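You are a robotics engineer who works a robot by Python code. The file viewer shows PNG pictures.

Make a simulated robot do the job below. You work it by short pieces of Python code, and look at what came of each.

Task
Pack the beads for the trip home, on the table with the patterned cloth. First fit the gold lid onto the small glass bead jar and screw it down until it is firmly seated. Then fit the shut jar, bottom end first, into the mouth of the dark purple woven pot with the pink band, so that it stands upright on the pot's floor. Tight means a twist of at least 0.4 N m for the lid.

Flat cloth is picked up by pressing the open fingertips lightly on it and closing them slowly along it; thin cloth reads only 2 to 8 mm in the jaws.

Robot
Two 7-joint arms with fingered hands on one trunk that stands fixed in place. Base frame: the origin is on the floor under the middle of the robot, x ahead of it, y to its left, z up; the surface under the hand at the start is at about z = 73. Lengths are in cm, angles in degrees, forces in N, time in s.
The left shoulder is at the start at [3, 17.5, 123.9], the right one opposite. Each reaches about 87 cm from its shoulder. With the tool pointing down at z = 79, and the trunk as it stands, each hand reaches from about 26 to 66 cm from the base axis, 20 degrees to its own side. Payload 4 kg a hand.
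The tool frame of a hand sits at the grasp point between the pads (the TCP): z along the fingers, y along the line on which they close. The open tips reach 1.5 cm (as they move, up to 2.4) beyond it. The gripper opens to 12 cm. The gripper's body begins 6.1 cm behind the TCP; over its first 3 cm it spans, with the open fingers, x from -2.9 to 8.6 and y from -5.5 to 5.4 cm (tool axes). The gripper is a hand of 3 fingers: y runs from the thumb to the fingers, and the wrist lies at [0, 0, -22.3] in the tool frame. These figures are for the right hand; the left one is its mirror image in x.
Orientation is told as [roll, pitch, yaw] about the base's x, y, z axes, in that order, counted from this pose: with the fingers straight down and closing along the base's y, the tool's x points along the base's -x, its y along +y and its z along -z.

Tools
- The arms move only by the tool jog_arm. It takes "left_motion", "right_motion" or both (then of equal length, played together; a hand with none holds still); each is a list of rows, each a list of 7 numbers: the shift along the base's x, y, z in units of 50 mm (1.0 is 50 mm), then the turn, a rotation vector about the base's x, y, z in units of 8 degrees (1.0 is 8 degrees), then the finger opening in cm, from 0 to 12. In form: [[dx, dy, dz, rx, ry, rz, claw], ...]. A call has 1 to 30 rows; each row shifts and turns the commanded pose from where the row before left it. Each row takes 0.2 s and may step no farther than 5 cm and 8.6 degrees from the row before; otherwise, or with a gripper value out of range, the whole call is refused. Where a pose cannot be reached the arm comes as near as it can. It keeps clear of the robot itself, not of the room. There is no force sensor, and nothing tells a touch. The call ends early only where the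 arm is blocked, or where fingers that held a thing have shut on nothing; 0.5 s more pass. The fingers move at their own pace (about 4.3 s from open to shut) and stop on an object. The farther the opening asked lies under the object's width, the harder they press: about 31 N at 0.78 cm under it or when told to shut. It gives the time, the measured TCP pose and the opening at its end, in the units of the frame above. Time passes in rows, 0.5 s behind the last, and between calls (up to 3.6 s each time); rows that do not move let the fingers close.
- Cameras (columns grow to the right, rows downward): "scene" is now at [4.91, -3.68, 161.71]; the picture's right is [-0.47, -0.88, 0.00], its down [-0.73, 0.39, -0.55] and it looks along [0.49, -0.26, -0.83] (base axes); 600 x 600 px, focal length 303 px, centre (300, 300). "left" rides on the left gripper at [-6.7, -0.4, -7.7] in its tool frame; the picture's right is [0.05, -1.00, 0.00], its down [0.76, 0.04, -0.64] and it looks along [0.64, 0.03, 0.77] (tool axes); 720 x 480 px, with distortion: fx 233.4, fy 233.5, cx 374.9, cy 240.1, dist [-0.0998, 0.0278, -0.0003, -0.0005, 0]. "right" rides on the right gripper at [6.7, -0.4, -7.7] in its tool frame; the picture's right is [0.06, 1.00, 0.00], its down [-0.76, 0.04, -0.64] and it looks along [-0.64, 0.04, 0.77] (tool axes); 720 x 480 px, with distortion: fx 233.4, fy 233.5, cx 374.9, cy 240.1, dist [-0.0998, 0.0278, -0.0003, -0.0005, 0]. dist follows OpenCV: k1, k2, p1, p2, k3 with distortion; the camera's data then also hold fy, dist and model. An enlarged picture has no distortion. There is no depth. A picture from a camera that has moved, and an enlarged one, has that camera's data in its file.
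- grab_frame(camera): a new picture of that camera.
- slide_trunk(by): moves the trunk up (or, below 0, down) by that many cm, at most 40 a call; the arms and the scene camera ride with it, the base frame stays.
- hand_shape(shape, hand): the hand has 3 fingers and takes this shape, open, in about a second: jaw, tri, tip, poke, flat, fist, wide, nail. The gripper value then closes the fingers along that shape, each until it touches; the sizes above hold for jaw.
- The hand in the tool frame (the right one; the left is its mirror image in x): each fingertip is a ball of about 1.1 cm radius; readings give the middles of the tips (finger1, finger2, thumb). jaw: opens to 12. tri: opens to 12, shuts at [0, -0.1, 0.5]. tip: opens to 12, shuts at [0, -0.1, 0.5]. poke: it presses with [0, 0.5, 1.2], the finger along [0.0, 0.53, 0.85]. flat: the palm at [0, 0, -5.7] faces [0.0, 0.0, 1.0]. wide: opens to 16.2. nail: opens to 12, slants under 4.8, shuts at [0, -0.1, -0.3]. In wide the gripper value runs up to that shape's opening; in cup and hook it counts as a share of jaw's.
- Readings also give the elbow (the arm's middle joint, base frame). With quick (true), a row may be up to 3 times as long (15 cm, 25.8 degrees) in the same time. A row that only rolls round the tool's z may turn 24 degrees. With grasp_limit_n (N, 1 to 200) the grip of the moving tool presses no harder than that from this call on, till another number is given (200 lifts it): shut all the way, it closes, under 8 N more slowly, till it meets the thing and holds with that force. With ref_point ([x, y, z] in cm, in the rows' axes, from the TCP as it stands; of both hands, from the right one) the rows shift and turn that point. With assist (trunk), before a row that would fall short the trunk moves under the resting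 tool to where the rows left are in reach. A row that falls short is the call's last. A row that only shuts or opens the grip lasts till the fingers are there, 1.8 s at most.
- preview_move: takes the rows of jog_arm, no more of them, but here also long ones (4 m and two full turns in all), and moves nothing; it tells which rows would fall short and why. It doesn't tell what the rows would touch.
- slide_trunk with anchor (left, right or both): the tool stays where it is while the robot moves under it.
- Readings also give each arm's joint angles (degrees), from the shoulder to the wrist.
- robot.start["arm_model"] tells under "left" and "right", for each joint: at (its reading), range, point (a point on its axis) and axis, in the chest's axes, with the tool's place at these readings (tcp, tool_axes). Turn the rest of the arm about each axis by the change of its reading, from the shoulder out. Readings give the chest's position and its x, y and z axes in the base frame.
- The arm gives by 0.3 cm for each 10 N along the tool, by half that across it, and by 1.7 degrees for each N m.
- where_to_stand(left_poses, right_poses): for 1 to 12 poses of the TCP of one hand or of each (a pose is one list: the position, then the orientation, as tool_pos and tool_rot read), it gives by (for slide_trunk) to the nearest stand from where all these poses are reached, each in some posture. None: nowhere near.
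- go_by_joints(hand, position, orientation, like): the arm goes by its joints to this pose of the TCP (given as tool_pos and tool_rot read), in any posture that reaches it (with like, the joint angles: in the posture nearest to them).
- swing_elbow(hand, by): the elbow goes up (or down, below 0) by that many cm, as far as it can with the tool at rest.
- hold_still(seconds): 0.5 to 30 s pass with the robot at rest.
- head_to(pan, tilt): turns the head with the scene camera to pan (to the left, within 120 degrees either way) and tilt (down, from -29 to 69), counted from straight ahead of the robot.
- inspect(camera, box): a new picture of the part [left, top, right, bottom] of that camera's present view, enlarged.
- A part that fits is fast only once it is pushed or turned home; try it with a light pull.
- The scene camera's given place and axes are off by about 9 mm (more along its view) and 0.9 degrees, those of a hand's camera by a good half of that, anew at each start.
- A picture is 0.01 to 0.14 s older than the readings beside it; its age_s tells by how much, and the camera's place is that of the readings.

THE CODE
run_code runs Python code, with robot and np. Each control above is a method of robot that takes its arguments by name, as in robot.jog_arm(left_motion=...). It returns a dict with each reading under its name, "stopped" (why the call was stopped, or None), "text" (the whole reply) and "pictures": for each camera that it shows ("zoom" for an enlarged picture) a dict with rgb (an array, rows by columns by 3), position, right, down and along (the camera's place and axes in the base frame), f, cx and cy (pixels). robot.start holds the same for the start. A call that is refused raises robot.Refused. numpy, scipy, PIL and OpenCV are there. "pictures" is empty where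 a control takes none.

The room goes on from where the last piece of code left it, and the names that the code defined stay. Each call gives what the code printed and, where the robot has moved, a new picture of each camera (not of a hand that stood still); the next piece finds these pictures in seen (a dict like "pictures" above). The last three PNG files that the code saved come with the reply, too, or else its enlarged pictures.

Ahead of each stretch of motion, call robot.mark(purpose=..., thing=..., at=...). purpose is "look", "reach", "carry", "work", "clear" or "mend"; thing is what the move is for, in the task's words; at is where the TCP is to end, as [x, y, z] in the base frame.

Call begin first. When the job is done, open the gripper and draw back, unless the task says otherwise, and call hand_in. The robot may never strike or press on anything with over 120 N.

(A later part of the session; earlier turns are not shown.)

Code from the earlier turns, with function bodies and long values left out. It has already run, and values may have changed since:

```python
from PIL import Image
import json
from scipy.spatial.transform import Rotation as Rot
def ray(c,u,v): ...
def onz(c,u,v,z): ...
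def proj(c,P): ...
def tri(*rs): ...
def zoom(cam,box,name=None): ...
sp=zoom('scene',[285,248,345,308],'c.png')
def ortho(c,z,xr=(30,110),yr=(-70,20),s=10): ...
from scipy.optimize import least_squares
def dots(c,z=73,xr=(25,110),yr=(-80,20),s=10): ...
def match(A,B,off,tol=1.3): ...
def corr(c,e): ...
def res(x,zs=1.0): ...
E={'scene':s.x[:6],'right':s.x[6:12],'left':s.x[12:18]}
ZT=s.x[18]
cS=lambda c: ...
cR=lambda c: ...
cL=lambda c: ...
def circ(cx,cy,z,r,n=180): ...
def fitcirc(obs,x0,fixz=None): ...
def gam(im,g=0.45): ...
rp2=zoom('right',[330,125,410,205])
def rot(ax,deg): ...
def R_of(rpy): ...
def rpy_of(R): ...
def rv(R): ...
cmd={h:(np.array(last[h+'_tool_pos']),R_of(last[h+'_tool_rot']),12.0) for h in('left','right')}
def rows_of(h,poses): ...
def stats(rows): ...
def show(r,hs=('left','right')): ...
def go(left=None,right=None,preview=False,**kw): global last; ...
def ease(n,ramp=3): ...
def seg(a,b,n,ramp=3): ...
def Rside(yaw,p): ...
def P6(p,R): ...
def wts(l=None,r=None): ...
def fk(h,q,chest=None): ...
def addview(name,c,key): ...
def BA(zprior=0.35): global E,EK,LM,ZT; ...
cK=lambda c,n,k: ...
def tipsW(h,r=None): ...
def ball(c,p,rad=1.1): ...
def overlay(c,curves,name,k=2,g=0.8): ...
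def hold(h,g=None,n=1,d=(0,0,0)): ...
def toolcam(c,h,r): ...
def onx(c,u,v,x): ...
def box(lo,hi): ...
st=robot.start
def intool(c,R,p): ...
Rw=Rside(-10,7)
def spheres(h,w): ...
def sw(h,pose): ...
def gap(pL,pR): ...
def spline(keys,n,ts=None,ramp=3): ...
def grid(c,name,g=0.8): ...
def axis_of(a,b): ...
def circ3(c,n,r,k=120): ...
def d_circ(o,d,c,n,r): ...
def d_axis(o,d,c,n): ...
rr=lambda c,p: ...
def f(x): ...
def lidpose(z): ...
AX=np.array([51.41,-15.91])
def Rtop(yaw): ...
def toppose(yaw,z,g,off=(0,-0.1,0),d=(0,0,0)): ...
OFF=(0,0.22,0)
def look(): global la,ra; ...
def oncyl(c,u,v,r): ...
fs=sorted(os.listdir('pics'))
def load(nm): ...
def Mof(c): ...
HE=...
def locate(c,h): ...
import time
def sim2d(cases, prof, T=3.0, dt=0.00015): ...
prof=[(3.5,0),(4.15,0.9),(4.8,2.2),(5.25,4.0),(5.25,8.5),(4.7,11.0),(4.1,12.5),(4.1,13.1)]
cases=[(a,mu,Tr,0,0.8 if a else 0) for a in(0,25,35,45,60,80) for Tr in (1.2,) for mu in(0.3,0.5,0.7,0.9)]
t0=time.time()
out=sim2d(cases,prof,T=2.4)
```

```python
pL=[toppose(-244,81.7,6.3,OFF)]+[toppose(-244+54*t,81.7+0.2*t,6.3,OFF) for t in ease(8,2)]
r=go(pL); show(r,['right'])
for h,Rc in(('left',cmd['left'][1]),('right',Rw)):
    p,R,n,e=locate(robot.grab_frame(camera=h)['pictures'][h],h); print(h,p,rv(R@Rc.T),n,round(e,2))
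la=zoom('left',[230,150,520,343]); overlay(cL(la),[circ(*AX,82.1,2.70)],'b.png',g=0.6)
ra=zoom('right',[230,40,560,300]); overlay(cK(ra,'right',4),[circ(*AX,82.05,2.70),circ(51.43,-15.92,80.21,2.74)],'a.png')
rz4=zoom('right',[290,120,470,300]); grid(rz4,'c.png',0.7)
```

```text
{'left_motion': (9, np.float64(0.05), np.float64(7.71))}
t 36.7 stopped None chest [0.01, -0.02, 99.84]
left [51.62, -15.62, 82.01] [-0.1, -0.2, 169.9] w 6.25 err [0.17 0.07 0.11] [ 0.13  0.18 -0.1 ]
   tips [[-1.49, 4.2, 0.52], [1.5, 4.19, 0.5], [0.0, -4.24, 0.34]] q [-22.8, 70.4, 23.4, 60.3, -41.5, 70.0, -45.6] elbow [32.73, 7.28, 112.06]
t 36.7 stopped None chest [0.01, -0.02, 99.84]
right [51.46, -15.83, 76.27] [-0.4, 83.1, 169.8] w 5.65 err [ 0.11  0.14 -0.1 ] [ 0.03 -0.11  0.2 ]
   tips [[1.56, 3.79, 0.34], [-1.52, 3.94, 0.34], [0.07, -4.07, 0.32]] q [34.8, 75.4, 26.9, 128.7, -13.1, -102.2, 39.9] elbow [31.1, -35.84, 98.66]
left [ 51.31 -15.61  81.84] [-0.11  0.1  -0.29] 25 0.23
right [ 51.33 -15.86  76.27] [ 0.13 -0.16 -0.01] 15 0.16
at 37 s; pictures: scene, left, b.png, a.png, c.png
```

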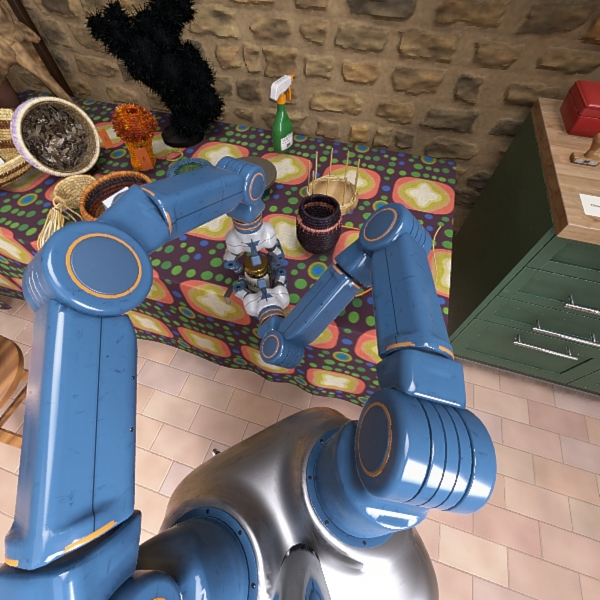

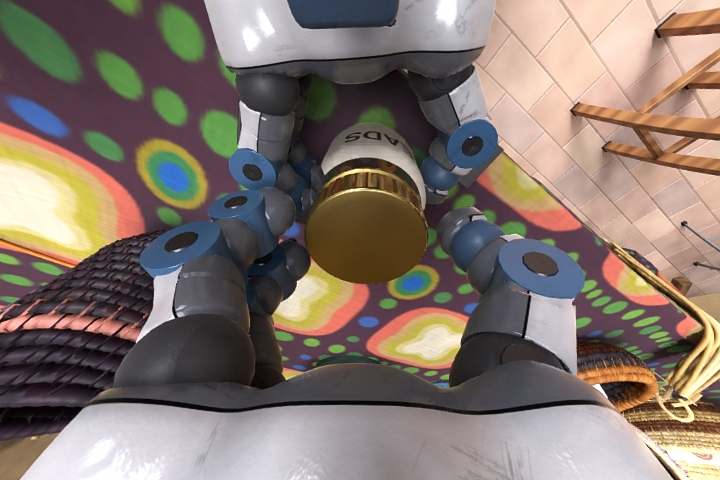

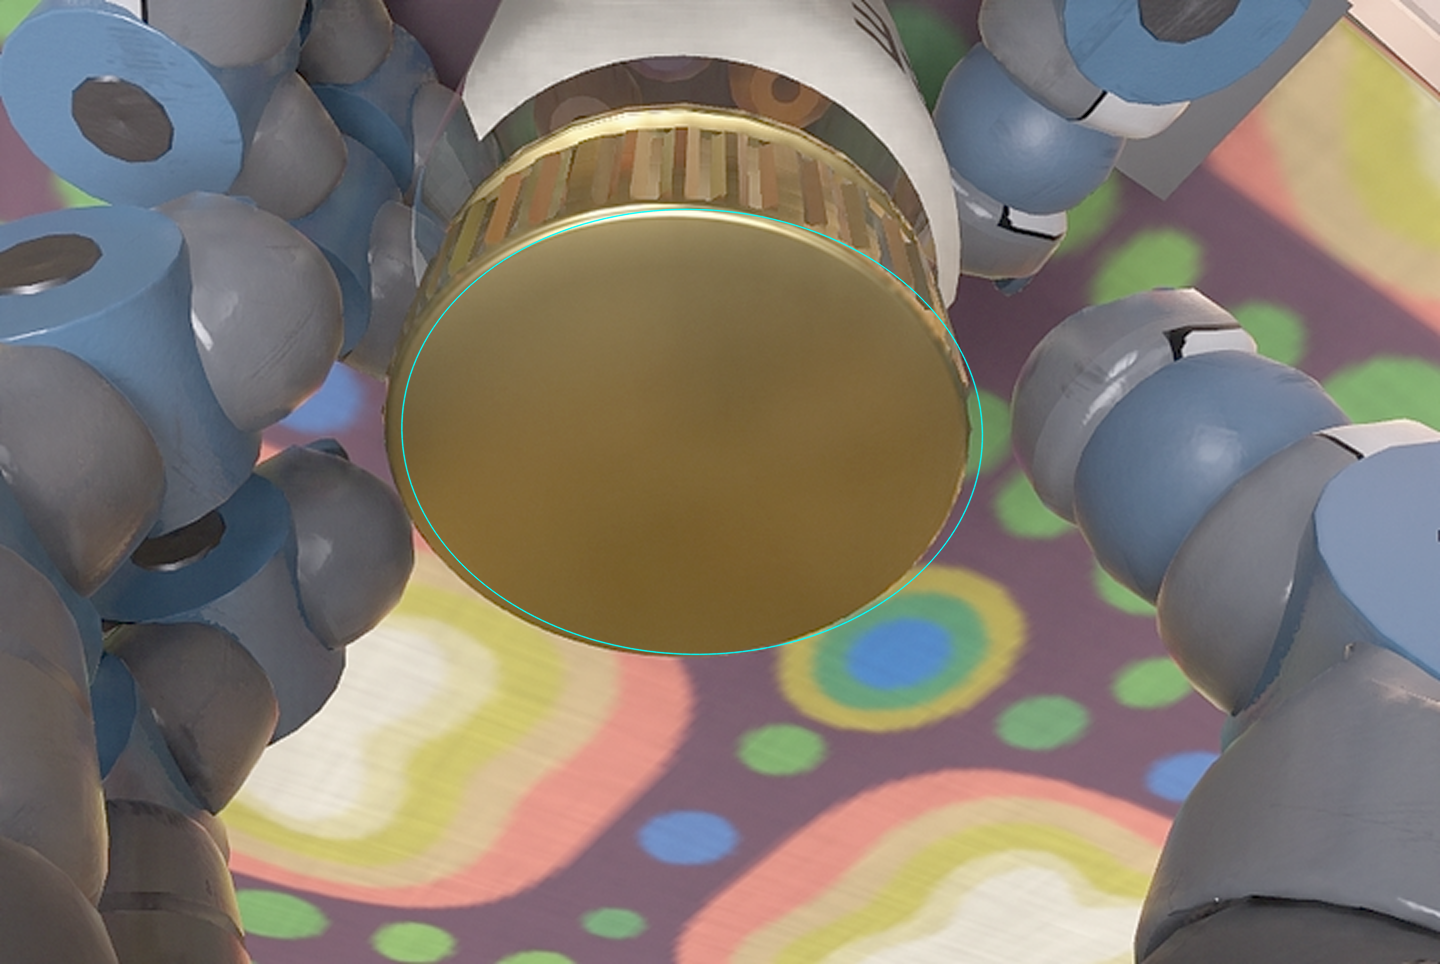

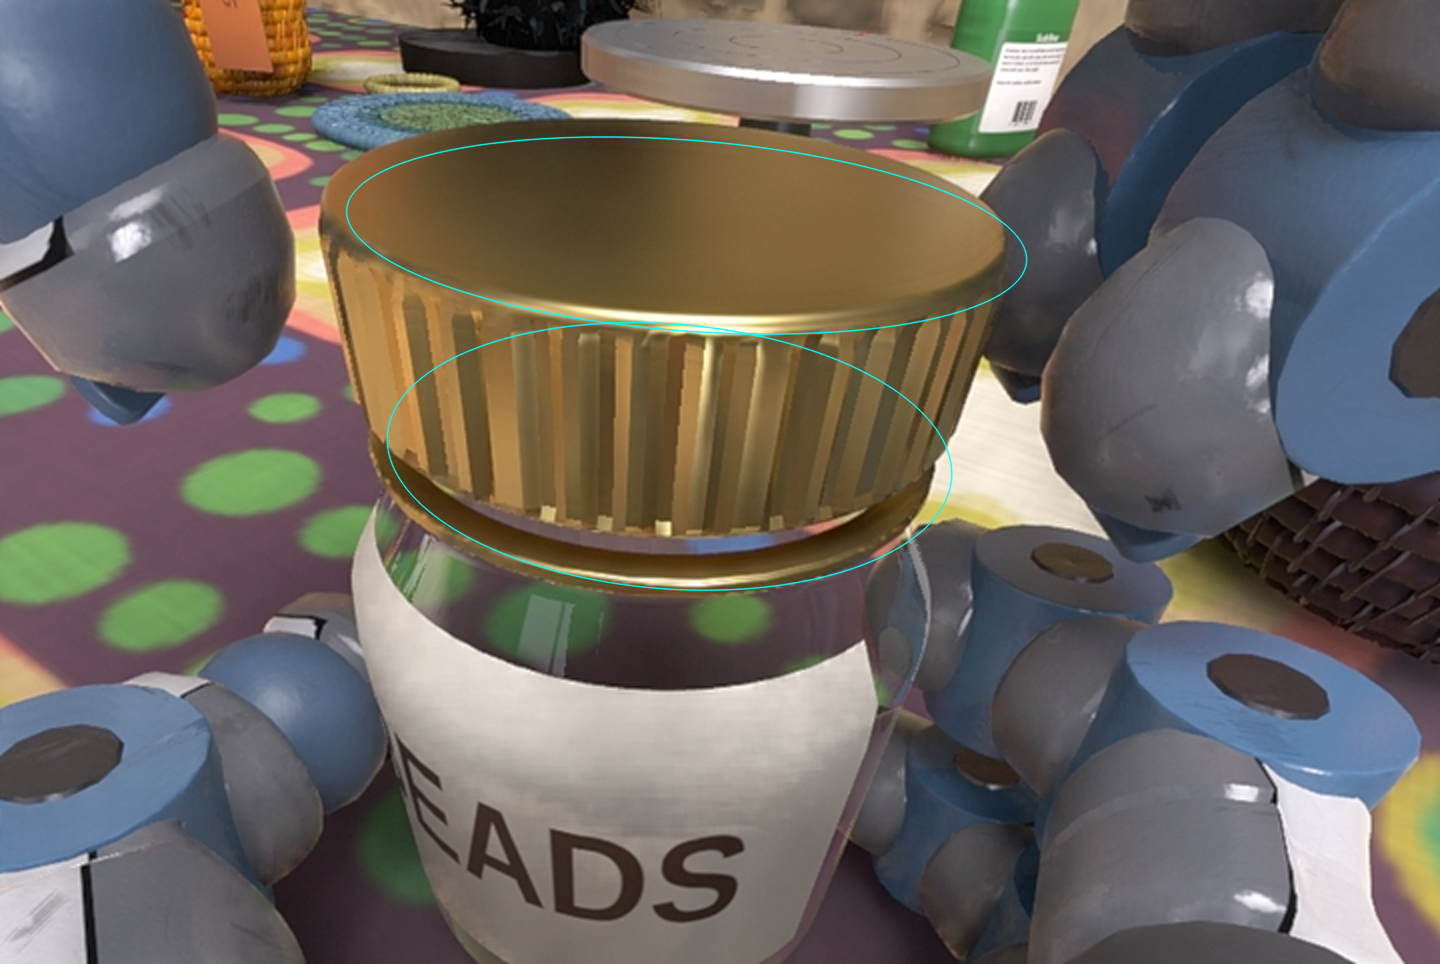

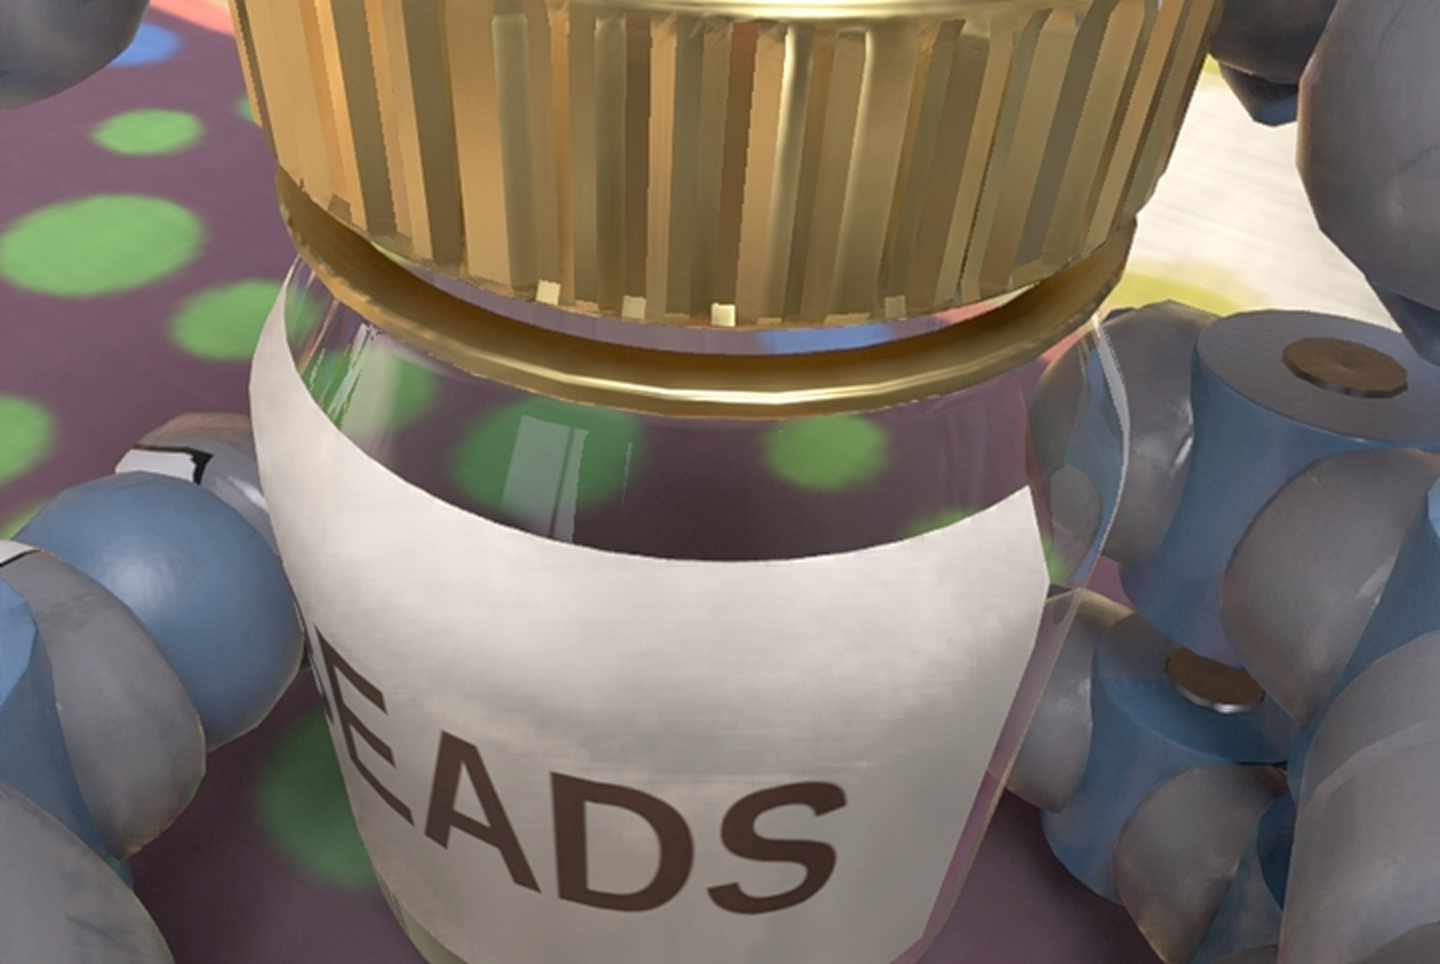

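```python
AX=np.array([51.41,-15.78])
pL=[toppose(-190,81.8,5.7,OFF),toppose(-190,81.8,0,OFF)]+[toppose(-190-16*t,81.8,0,OFF) for t in ease(6,2)]
r=go(pL); show(r,['right'])
def lag():
    for h,Rc in(('left',cmd['left'][1]),('right',Rw)):
        p,R,n,e=locate(robot.grab_frame(camera=h)['pictures'][h],h); print(h,p,rv(R@Rc.T),n,round(e,2))
lag()
la=zoom('left',[230,150,520,343]); grid(la,'b.png',0.6)
rz5=zoom('right',[290,120,470,300]); grid(rz5,'c.png',0.7)
```

```text
{'left_motion': (8, np.float64(0.16), np.float64(3.2))}
t 39.6 stopped None chest [0.01, -0.01, 99.84]
left [51.65, -15.43, 81.7] [0.3, -0.1, 154.8] w 4.47 err [ 0.14  0.15 -0.1 ] [-0.23  0.22  0.8 ]
   tips [[-1.23, 3.36, 0.47], [1.97, 3.12, 0.38], [0.02, -3.22, 0.15]] q [-21.4, 70.6, 25.5, 60.9, -43.6, 70.2, -59.8] elbow [32.8, 7.69, 111.84]
t 39.6 stopped None chest [0.01, -0.01, 99.84]
right [51.4, -15.92, 76.34] [-0.5, 83.1, 168.5] w 5.67 err [ 0.05  0.05 -0.03] [ 0.04 -0.11 -1.  ]
   tips [[1.5, 3.8, 0.35], [-1.61, 3.7, 0.36], [0.01, -4.08, 0.29]] q [34.7, 75.8, 27.4, 128.5, -12.3, -103.0, 39.7] elbow [30.86, -35.3, 98.84]
left [ 51.39 -15.38  81.67] [-0.46  0.1   0.77] 38 0.17
right [ 51.36 -15.89  76.27] [ 0.18 -0.13 -0.98] 19 0.12
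at 40 s; pictures: scene, left, b.png, c.png
```

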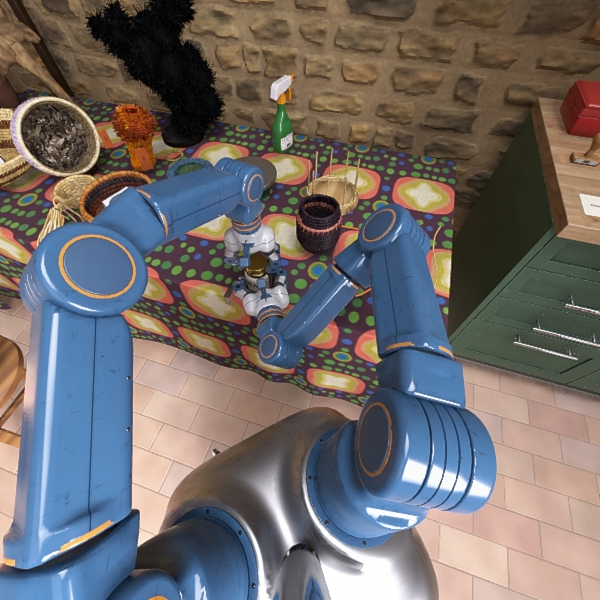

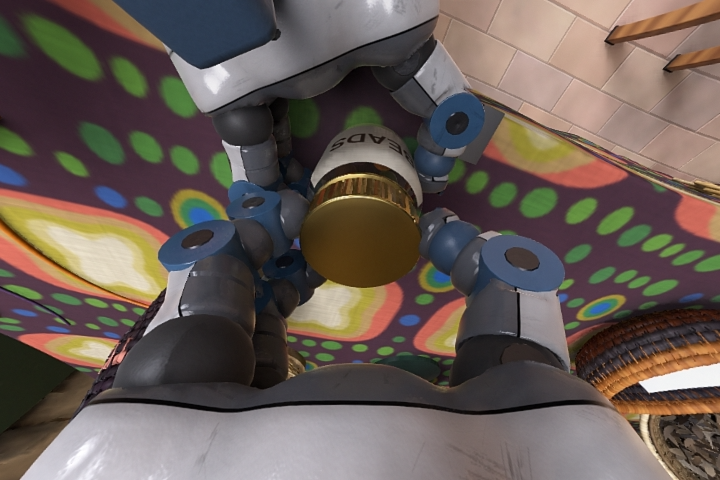

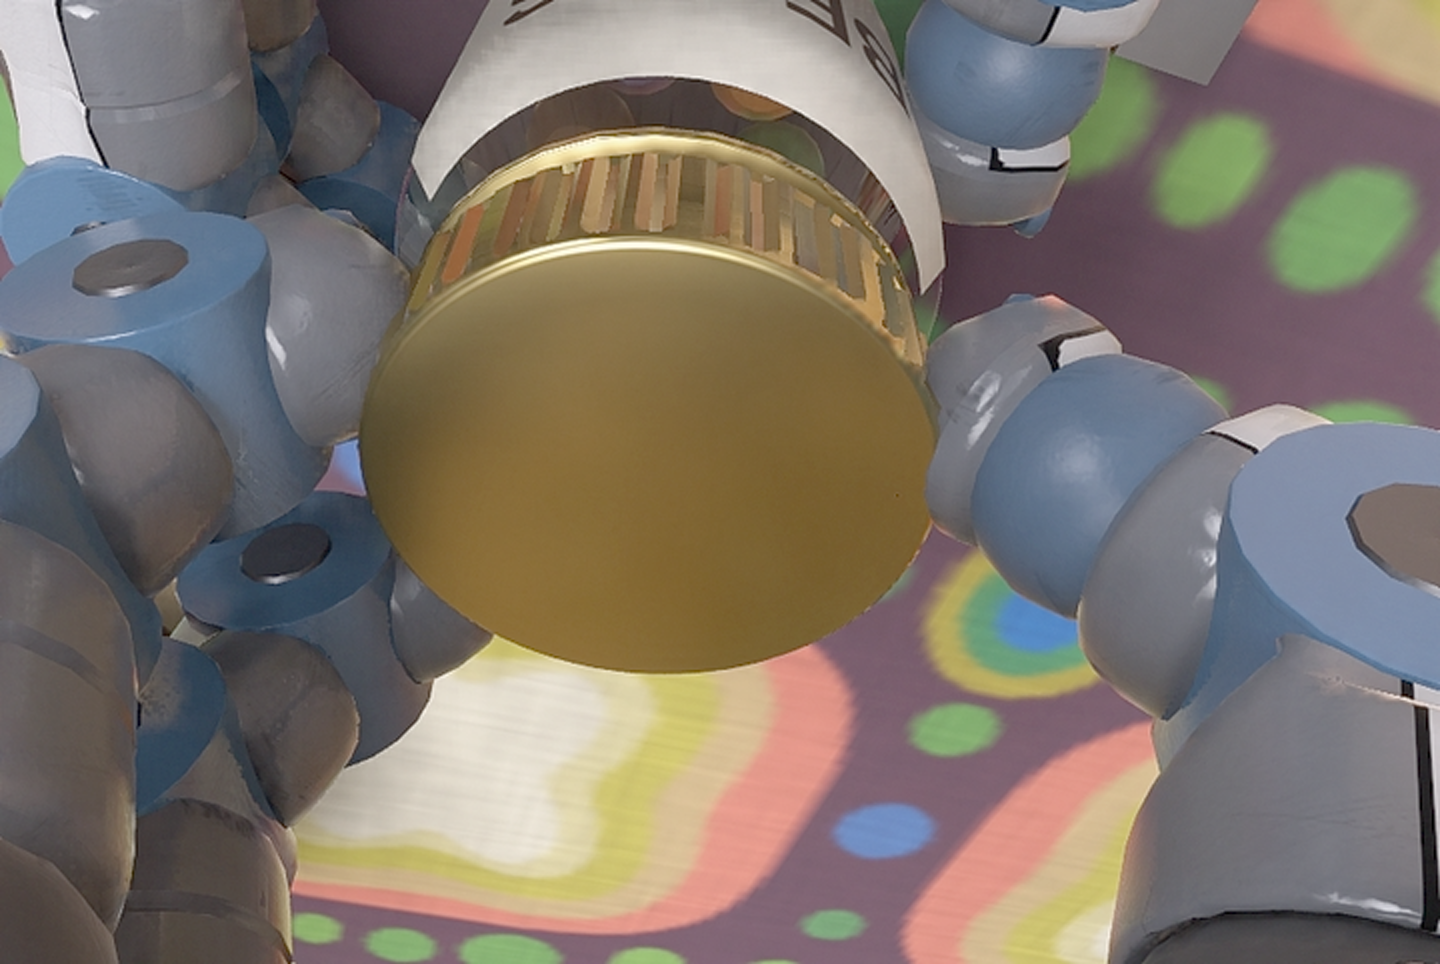

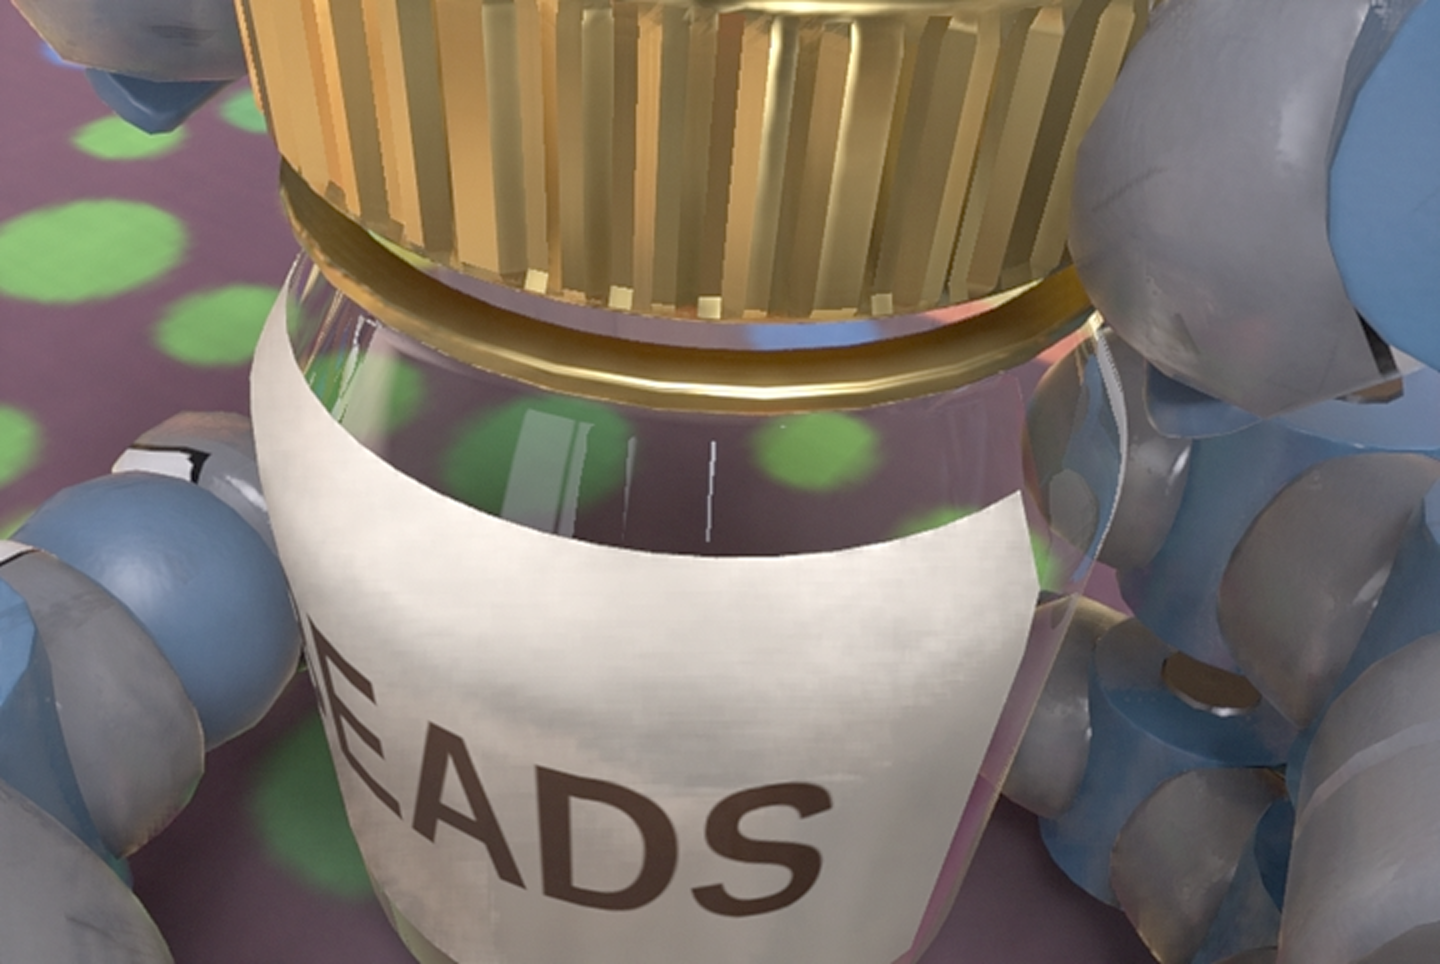

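```python
c=cK(ra,'right',4)
print('lid top',fitcirc([(c,[(330/2,175/2),(420/2,131/2),(600/2,119/2),(800/2,139/2),(940/2,182/2),(1003/2,240/2)])],[51.4,-15.8,82,2.6],fixz=82.12))
AXj=np.array([51.47,-15.85])
a=toppose(-206,81.8,6.3,OFF)
pL=[a]+spline([a,(a[0]+[0,0.3,5],Rtop(-206),7),(np.array([48,-7,95.]),Rtop(-225),8),(np.array([45,0,100.]),Rtop(-240),8)],13,ramp=2)
Rg=Rside(-10,90)@rot('x',-1.2); pg=np.r_[AXj,82.9]-Rg@np.array([0,0.2,0])
r0=cmd['right']; pR=[r0,(r0[0],r0[1],7.8),(r0[0],r0[1],7.8),(r0[0],r0[1],7.8),(r0[0],r0[1],7.8),(r0[0],r0[1],7.8)]
w=Rot.from_matrix(Rg@Rw.T).as_rotvec()
for t in ease(14,3):
    s_=1-(1-t)**2
    pR.append((r0[0]+(pg-r0[0])*s_,Rot.from_rotvec(w*t).as_matrix()@Rw,7.8 if t<0.75 else 6.6))
pL+=[pL[-1]]*(len(pR)-len(pL))
def gapjar(h,pose,c=AXj):
    P,rr_=sw(h,pose); rad=np.linalg.norm(P[:,:2]-c,axis=1); d=[]
    for R_,zt in((3.1,79.2),(2.75,82.15)): d.append(np.hypot(np.maximum(rad-R_,0),np.maximum(P[:,2]-zt,0))-rr_)
    return float(np.min(d).round(1))
print([float(round(gap(a,b),1)) for a,b in zip(pL,pR)]); print([gapjar('right',p) for p in pR])
pv=go(pL,pR,preview=True)
PC=np.array([56.9,-36.0])
ext=[(pg+[0,0,15.5],Rg,5),(np.r_[PC,98.5],Rg,5),(np.r_[PC,88.3],Rg,5)]
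pv2=go(pL+[pL[-1]]*3,pR+ext,preview=True)
```

```text
lid top (array([ 51.79, -15.77,  82.12,   2.76]), np.float64(0.038821734707141786))
[1.2, 1.9, 3.6, 4.1, 4.2, 3.9, 3.3, 3.3, 3.2, 4.3, 5.2, 4.3, 4.2, 4.1, 3.9, 4.6, 5.6, 5.7, 6.3, 6.6]
[-0.8, 0.6, 0.6, 0.6, 0.6, 0.6, 0.6, 0.7, 0.7, 0.7, 0.6, 0.6, 0.8, 1.0, 1.0, 0.4, 0.4, 0.5, 0.5, 0.5]
{'left_motion': (20, np.float64(2.77), np.float64(4.93)), 'right_motion': (20, np.float64(0.95), np.float64(6.92))}
every row is in reach
left fingertips at the last pose, as now bent (base frame): [[41.4, -0.6, 99.5], [43.3, -3.3, 99.6], [47.8, 1.6, 99.8]]
right fingertips at the last pose, as now bent (base frame): [[52.4, -19.6, 82.5], [49.3, -19.1, 82.5], [52.3, -11.6, 82.5]]
{'left_motion': (23, np.float64(2.77), np.float64(4.93)), 'right_motion': (23, np.float64(21.05), np.float64(6.92))}
every row is in reach
left fingertips at the last pose, as now bent (base frame): [[41.4, -0.6, 99.5], [43.3, -3.3, 99.6], [47.8, 1.6, 99.8]]
right fingertips at the last pose, as now bent (base frame): [[57.8, -40.0, 87.9], [54.7, -39.4, 87.9], [57.7, -31.9, 87.9]]
at 40 s; pictures: scene
```

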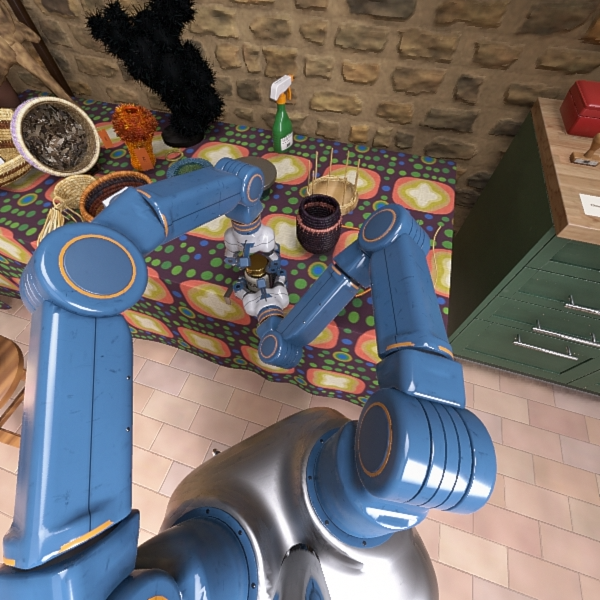

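```python
pL=[a]+spline([a,(a[0]+[0,0.3,5],Rtop(-206),7),(np.array([48,-6,95.]),Rtop(-225),8),(np.array([44,3,101.]),Rtop(-240),8)],14,ramp=2)
pR=[r0]+[(r0[0],r0[1],8.6)]*5
for t in ease(16,3):
    s_=1-(1-t)**2
    pR.append((r0[0]+(pg-r0[0])*s_,Rot.from_rotvec(w*t).as_matrix()@Rw,8.6 if t<0.85 else 6.8))
pL+=[pL[-1]]*(len(pR)-len(pL))
robot.mark(purpose='reach',thing='shut bead jar',at=[*map(float,pg)])
r=go(pL,pR)
R6=zoom('right',[100,0,650,367]); L6=zoom('left',[200,100,560,370]); S6=zoom('scene',[170,130,420,380],'c.png')
print(addview('right',R6,6),addview('left',L6,6),addview('scene',S6,6)); BA()
ra=zoom('right',[230,110,520,303]); overlay(cK(ra,'right',6),[circ(*AXj,82.05,2.70)],'a.png',g=0.7)
```

```text
{'left_motion': (22, np.float64(2.83), np.float64(4.72)), 'right_motion': (22, np.float64(0.83), np.float64(5.93))}
t 45.5 stopped None chest [-0.0, -0.02, 99.86]
left [44.14, 2.97, 101.17] [-0.1, 0.1, 119.9] w 7.96 err [ 0.14 -0.03  0.17] [-0.04 -0.14 -0.1 ]
   tips [[-1.5, 4.94, 0.46], [1.53, 5.02, 0.52], [0.0, -5.23, 0.26]] q [1.4, 31.0, 41.2, 92.5, -36.3, 79.5, -100.5] elbow [22.61, 25.23, 125.98]
right [51.56, -15.63, 82.84] [1.1, -0.2, 170.0] w 6.71 err [ 0.06  0.02 -0.06] [ 0.13  0.18 -0.  ]
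   tips [[1.51, 4.4, 0.56], [-1.48, 4.46, 0.42], [-0.03, -4.53, 0.36]] q [31.5, 55.4, 56.6, 93.9, 111.9, -75.7, -32.5] elbow [28.84, -35.06, 111.98]
18 59 50
scene [-0.15  0.03 -0.07 -0.43 -0.52 -0.69] +- [0.07 0.06 0.12 0.04 0.05 0.05]
right [ 0.01  0.61 -0.58 -0.13  0.11  0.15] +- [0.05 0.04 0.06 0.04 0.04 0.05]
left [ 0.29  0.1  -0.29 -0.07  0.29 -0.44] +- [0.05 0.05 0.07 0.04 0.04 0.06]
ZT 73.07 +- 0.06 rms 0.018 max per-view 0.13
at 45 s; pictures: scene, right, left, c.png, a.png
```

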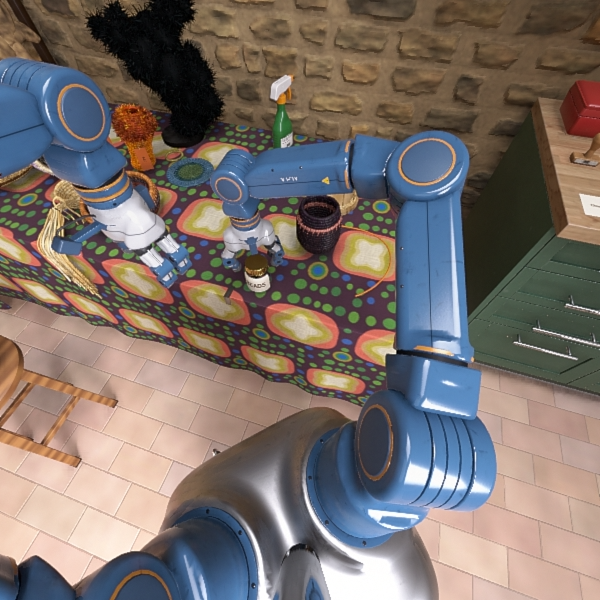

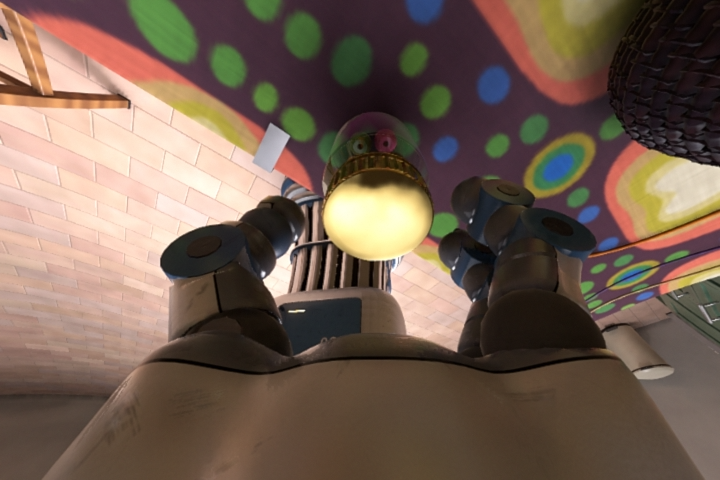

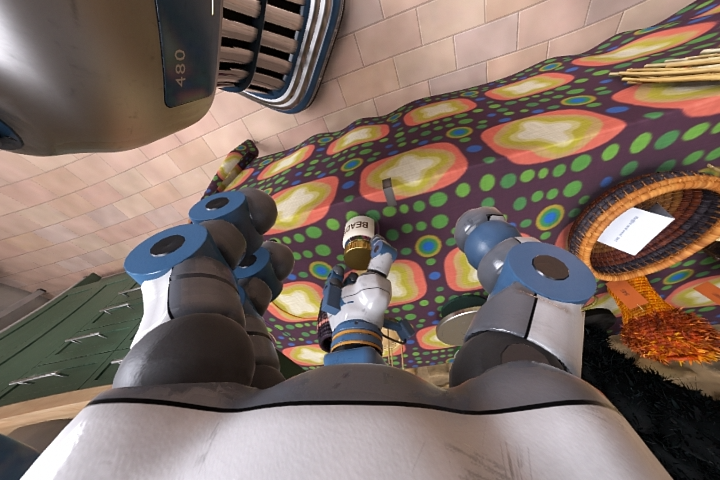

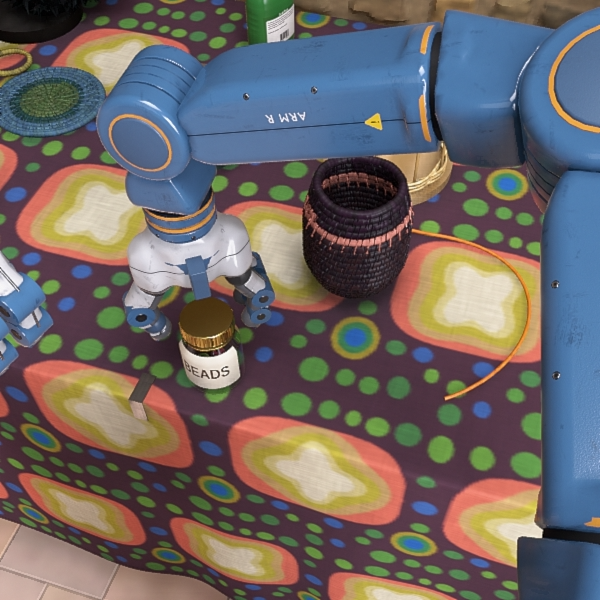

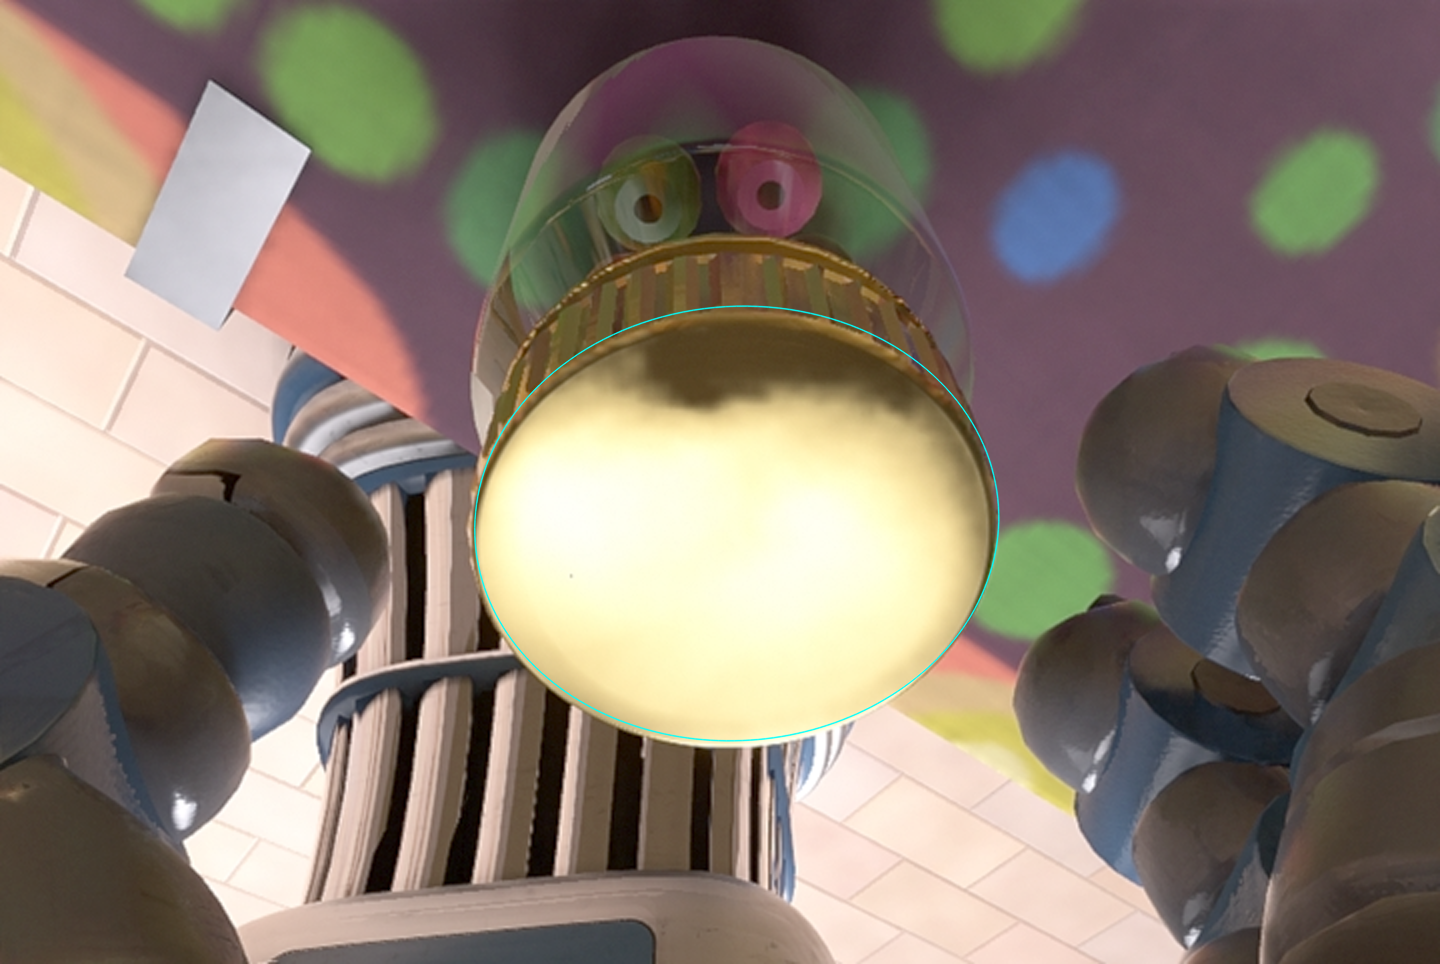

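```python
sj6=zoom('scene',[228,240,288,300],'a.png'); sp6=zoom('scene',[286,188,352,254]); Image.fromarray(gam(sp6['rgb'],0.55)).resize((1200,1200),Image.BICUBIC).save('b.png')
lj6=zoom('left',[325,205,405,285]); grid(lj6,'c.png',0.7)
c=cK(rp2,'right',0)
inner=[(357,520),(1054,540),(720,205),(470,275),(950,295),(390,385),(1025,410)]
outer=[(277,530),(1133,550),(700,950),(400,830),(1000,835),(560,925),(860,920)]
c2=cK(sp,'scene',0)
innerS=[(181,200),(440,205),(310,297),(225,272),(400,272)]; outerS=[(153,190),(468,205),(310,78),(200,105),(420,113)]
def f(x):
    n=np.array([0,0,1.]); return [d_circ(*rr(c,p),x[:3],n,x[3])+x[4] for p in inner]+[d_circ(*rr(c,p),x[:3],n,x[3])-x[4] for p in outer]+[d_circ(*ray(c2,*p),x[:3],n,x[3])+x[4] for p in innerS]+[d_circ(*ray(c2,*p),x[:3],n,x[3])-x[4] for p in outerS]
s=least_squares(f,[56.9,-36,86.4,4.5,0.45]); rim=s.x; print('rim',rim,np.std(s.fun))
print('floor centre on axis', [onz(c,718/2,222/2,z) for z in(73.5,73.8,74.1)])
```

```text
rim [ 57.03 -36.21  86.51   4.53   0.46] 0.050422449293376526
floor centre on axis [array([ 57.21, -36.2 ,  73.5 ]), array([ 57.11, -36.2 ,  73.8 ]), array([ 57.02, -36.2 ,  74.1 ])]
at 45 s; pictures: a.png, b.png, c.png
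```

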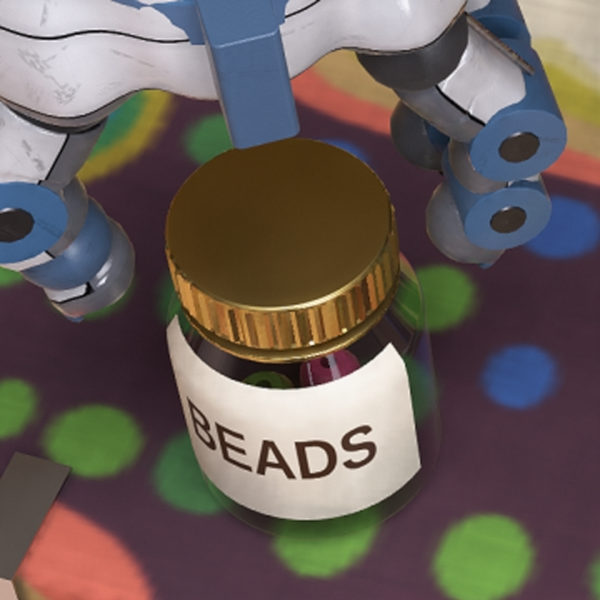

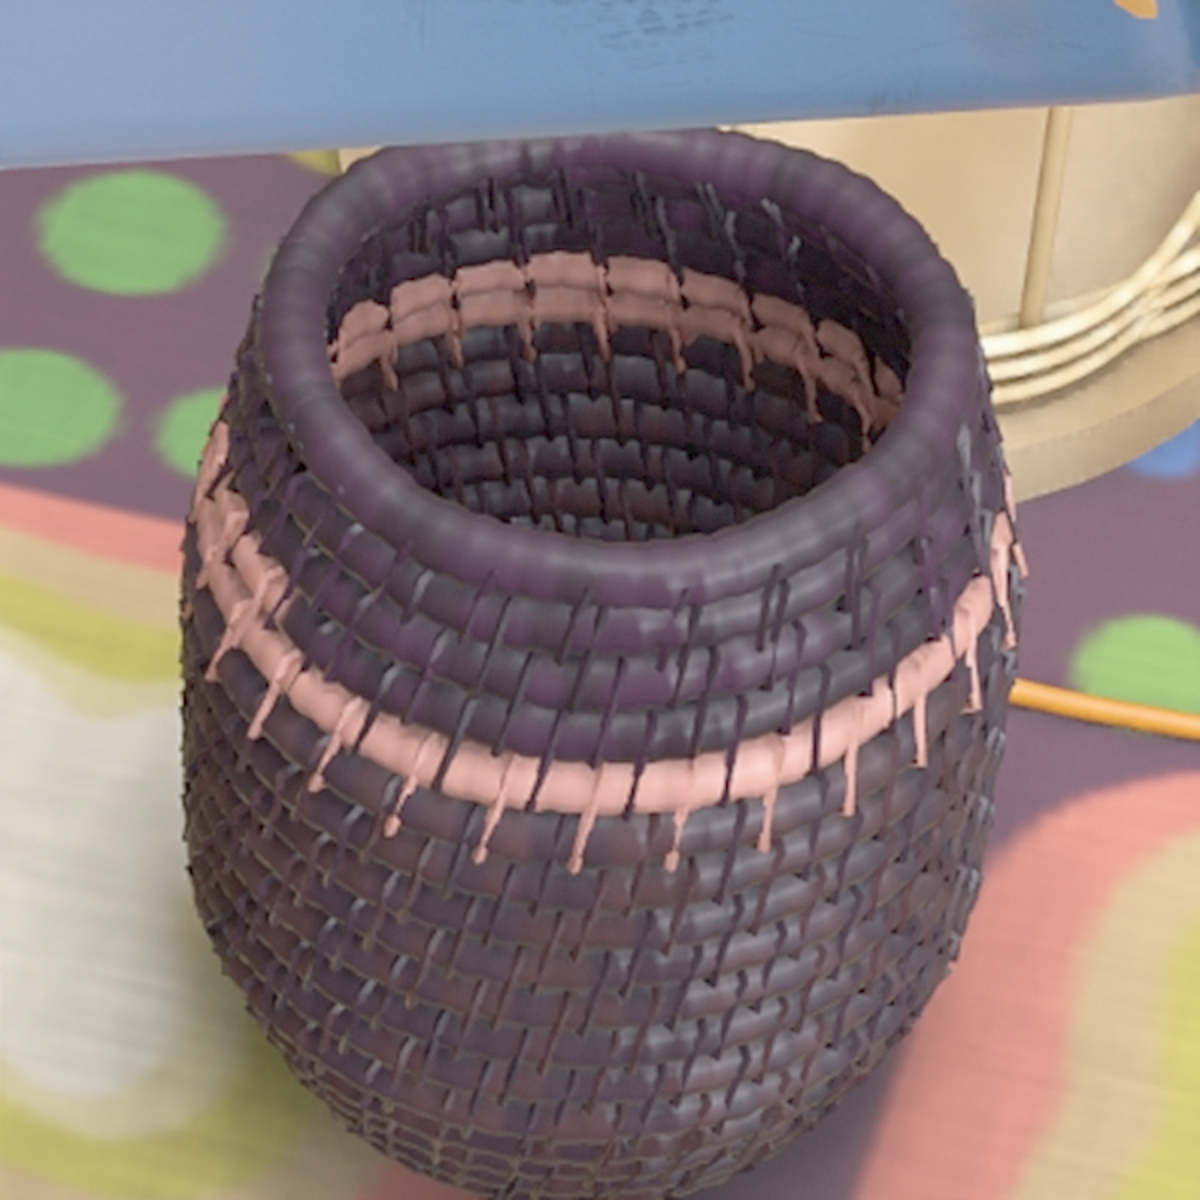

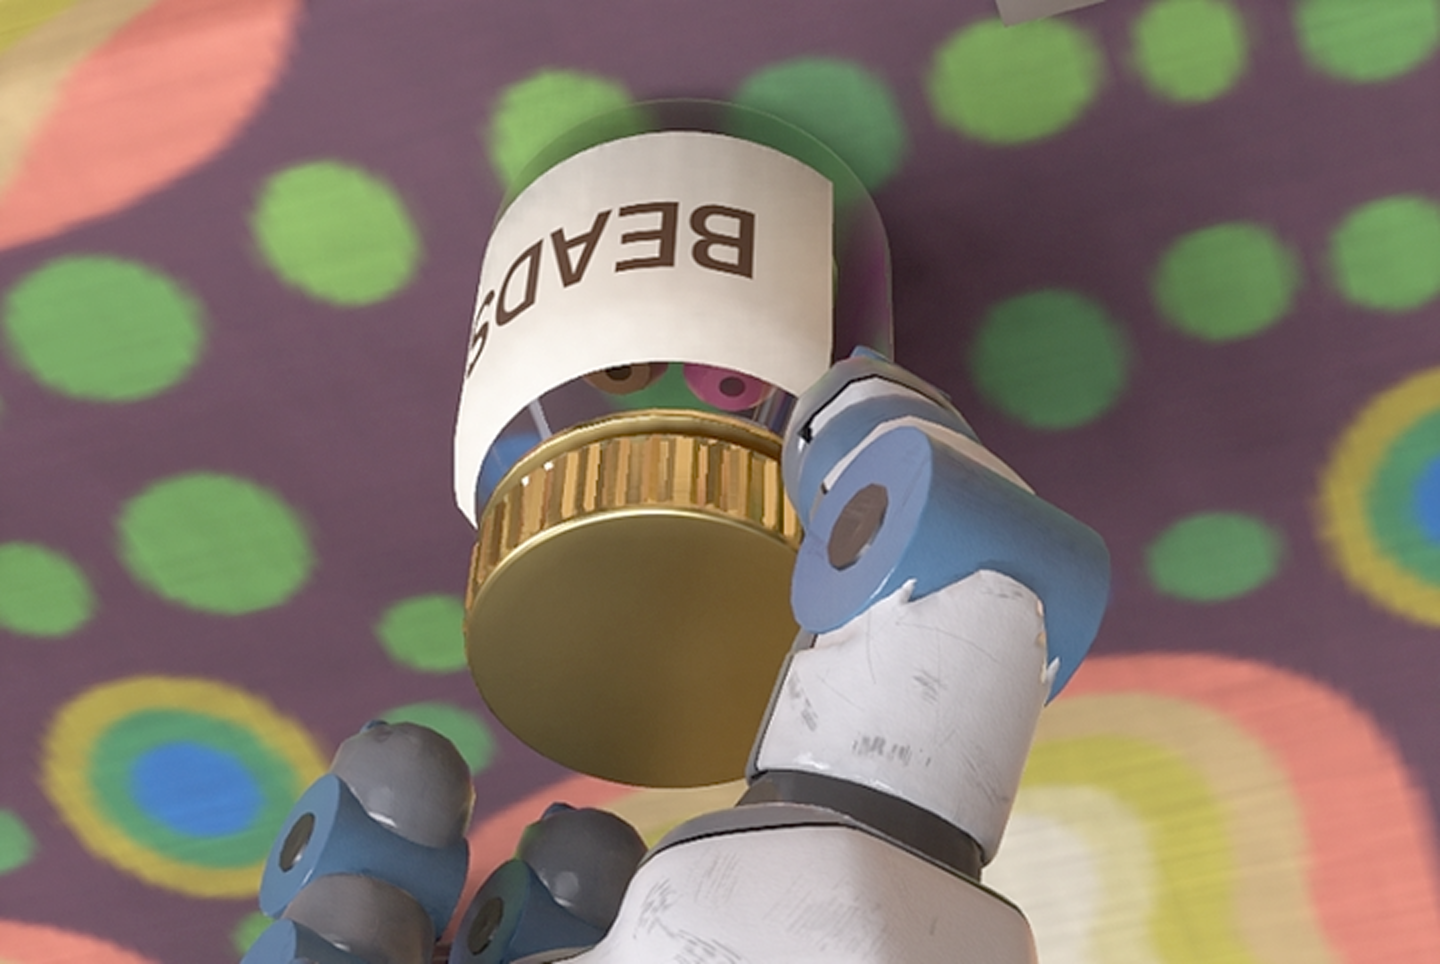

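```python
obs=[(cK(ra,'right',6),[(471/2,530/2),(998/2,520/2),(730/2,748/2),(560/2,698/2),(900/2,696/2)]),
     (cK(sj6,'scene',6),[(165,232),(391,215),(300,138),(205,163),(362,160)]),
     (cK(lj6,'left',6),[(465/2,640/2),(680/2,788/2),(540/2,743/2)])]
def f(x): return [d_circ(*ray(c,*p),x[:3],np.array([0,0,1.]),x[3])-0.15 for c,ps in obs for p in ps]
s=least_squares(f,[51.4,-15.8,82,2.55]); print('lid edge',s.x,np.std(s.fun)); le=s.x
c3=cK(sp6,'scene',6)
in6=[(326,335),(912,355),(630,545),(430,492),(820,487)]; out6=[(260,320),(980,350),(330,185),(870,183),(720,130)]
def f(x):
    n=np.array([0,0,1.]); g=lambda o_d:d_circ(*o_d,x[:3],n,x[3])
    return [g(rr(c,p))+x[4] for p in inner]+[g(rr(c,p))-x[4] for p in outer]+[g(rr(c3,p))+x[4] for p in in6]+[g(rr(c3,p))-x[4] for p in out6]
s=least_squares(f,rim); rim=s.x; print('rim',rim,np.std(s.fun))
for v in (265,312,362,412,460,503,545,583,620): print(v,[round(float(onz(c,712/2,v/2,z)[0]-rim[0]),2) for z in(73.8,74.5,75.5)])
print(tipsW('right'), EK[('right',6)]-E['right'])
```

```text
lid edge [ 51.45 -15.81  82.07   2.56] 0.036818929124053386
rim [ 57.06 -36.21  86.44   4.52   0.46] 0.06121581573855261
265 [0.69, 0.47, 0.14]
312 [1.4, 1.16, 0.82]
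362 [2.17, 1.92, 1.56]
412 [2.96, 2.69, 2.31]
460 [3.73, 3.45, 3.06]
503 [4.44, 4.15, 3.74]
545 [5.15, 4.85, 4.42]
583 [5.8, 5.49, 5.04]
620 [6.45, 6.13, 5.66]
[[ 52.28 -20.23  82.36]
 [ 49.33 -19.77  82.51]
 [ 52.31 -11.17  82.39]] [-0.03 -0.04 -0.    0.01 -0.02  0.03]
at 45 s; pictures: none, as the robot has not moved
```

```python
pg2=pg+[-0.07,0,-0.32]
pR=[(pg2,Rg,5.8),(pg2,Rg,4.2),(pg2,Rg,4.2)]
r=go(right=pR); g0=r; ja=zoom('right',[230,110,520,303]); grid(ja,'a.png',0.7)
PC=rim[:2].copy()
robot.mark(purpose='carry',thing='shut bead jar',at=[*map(float,PC),88.3])
r=go(right=[(pg2+[0,0,z],Rg,4.2) for z in(0.4,1.0,1.6)])
jb=zoom('right',[230,110,520,303]); grid(jb,'b.png',0.7); zoom('scene',[228,235,288,295],'c.png'); print(tipsW('right',g0))
```

```text
{'right_motion': (3, np.float64(0.33), np.float64(0.0))}
t 47.2 stopped None chest [0.01, -0.01, 99.86]
right [51.41, -15.66, 82.57] [1.2, -0.1, 169.9] w 4.57 err [-0.02 -0.01 -0.01] [ 0.02  0.1  -0.1 ]
   tips [[1.56, 3.43, 0.53], [-1.57, 3.17, 0.35], [-0.08, -3.43, 0.32]] q [31.7, 55.5, 56.4, 94.5, 111.5, -75.2, -32.1] elbow [28.76, -35.39, 111.94]
{'right_motion': (3, np.float64(0.6), np.float64(0.0))}
t 48.3 stopped None chest [0.02, -0.02, 99.85]
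right [51.61, -15.6, 84.09] [1.2, -0.1, 169.9] w 4.54 err [ 0.18  0.05 -0.09] [ 0.02  0.1  -0.1 ]
   tips [[1.56, 3.43, 0.53], [-1.5, 3.31, 0.49], [-0.08, -3.43, 0.32]] q [31.8, 54.8, 58.3, 93.8, 112.3, -77.4, -32.6] elbow [28.47, -35.21, 112.26]
[[ 52.34 -19.32  82.11]
 [ 49.31 -18.51  82.29]
 [ 51.93 -12.28  82.18]]
at 48 s; pictures: scene, right, a.png, b.png, c.png
```

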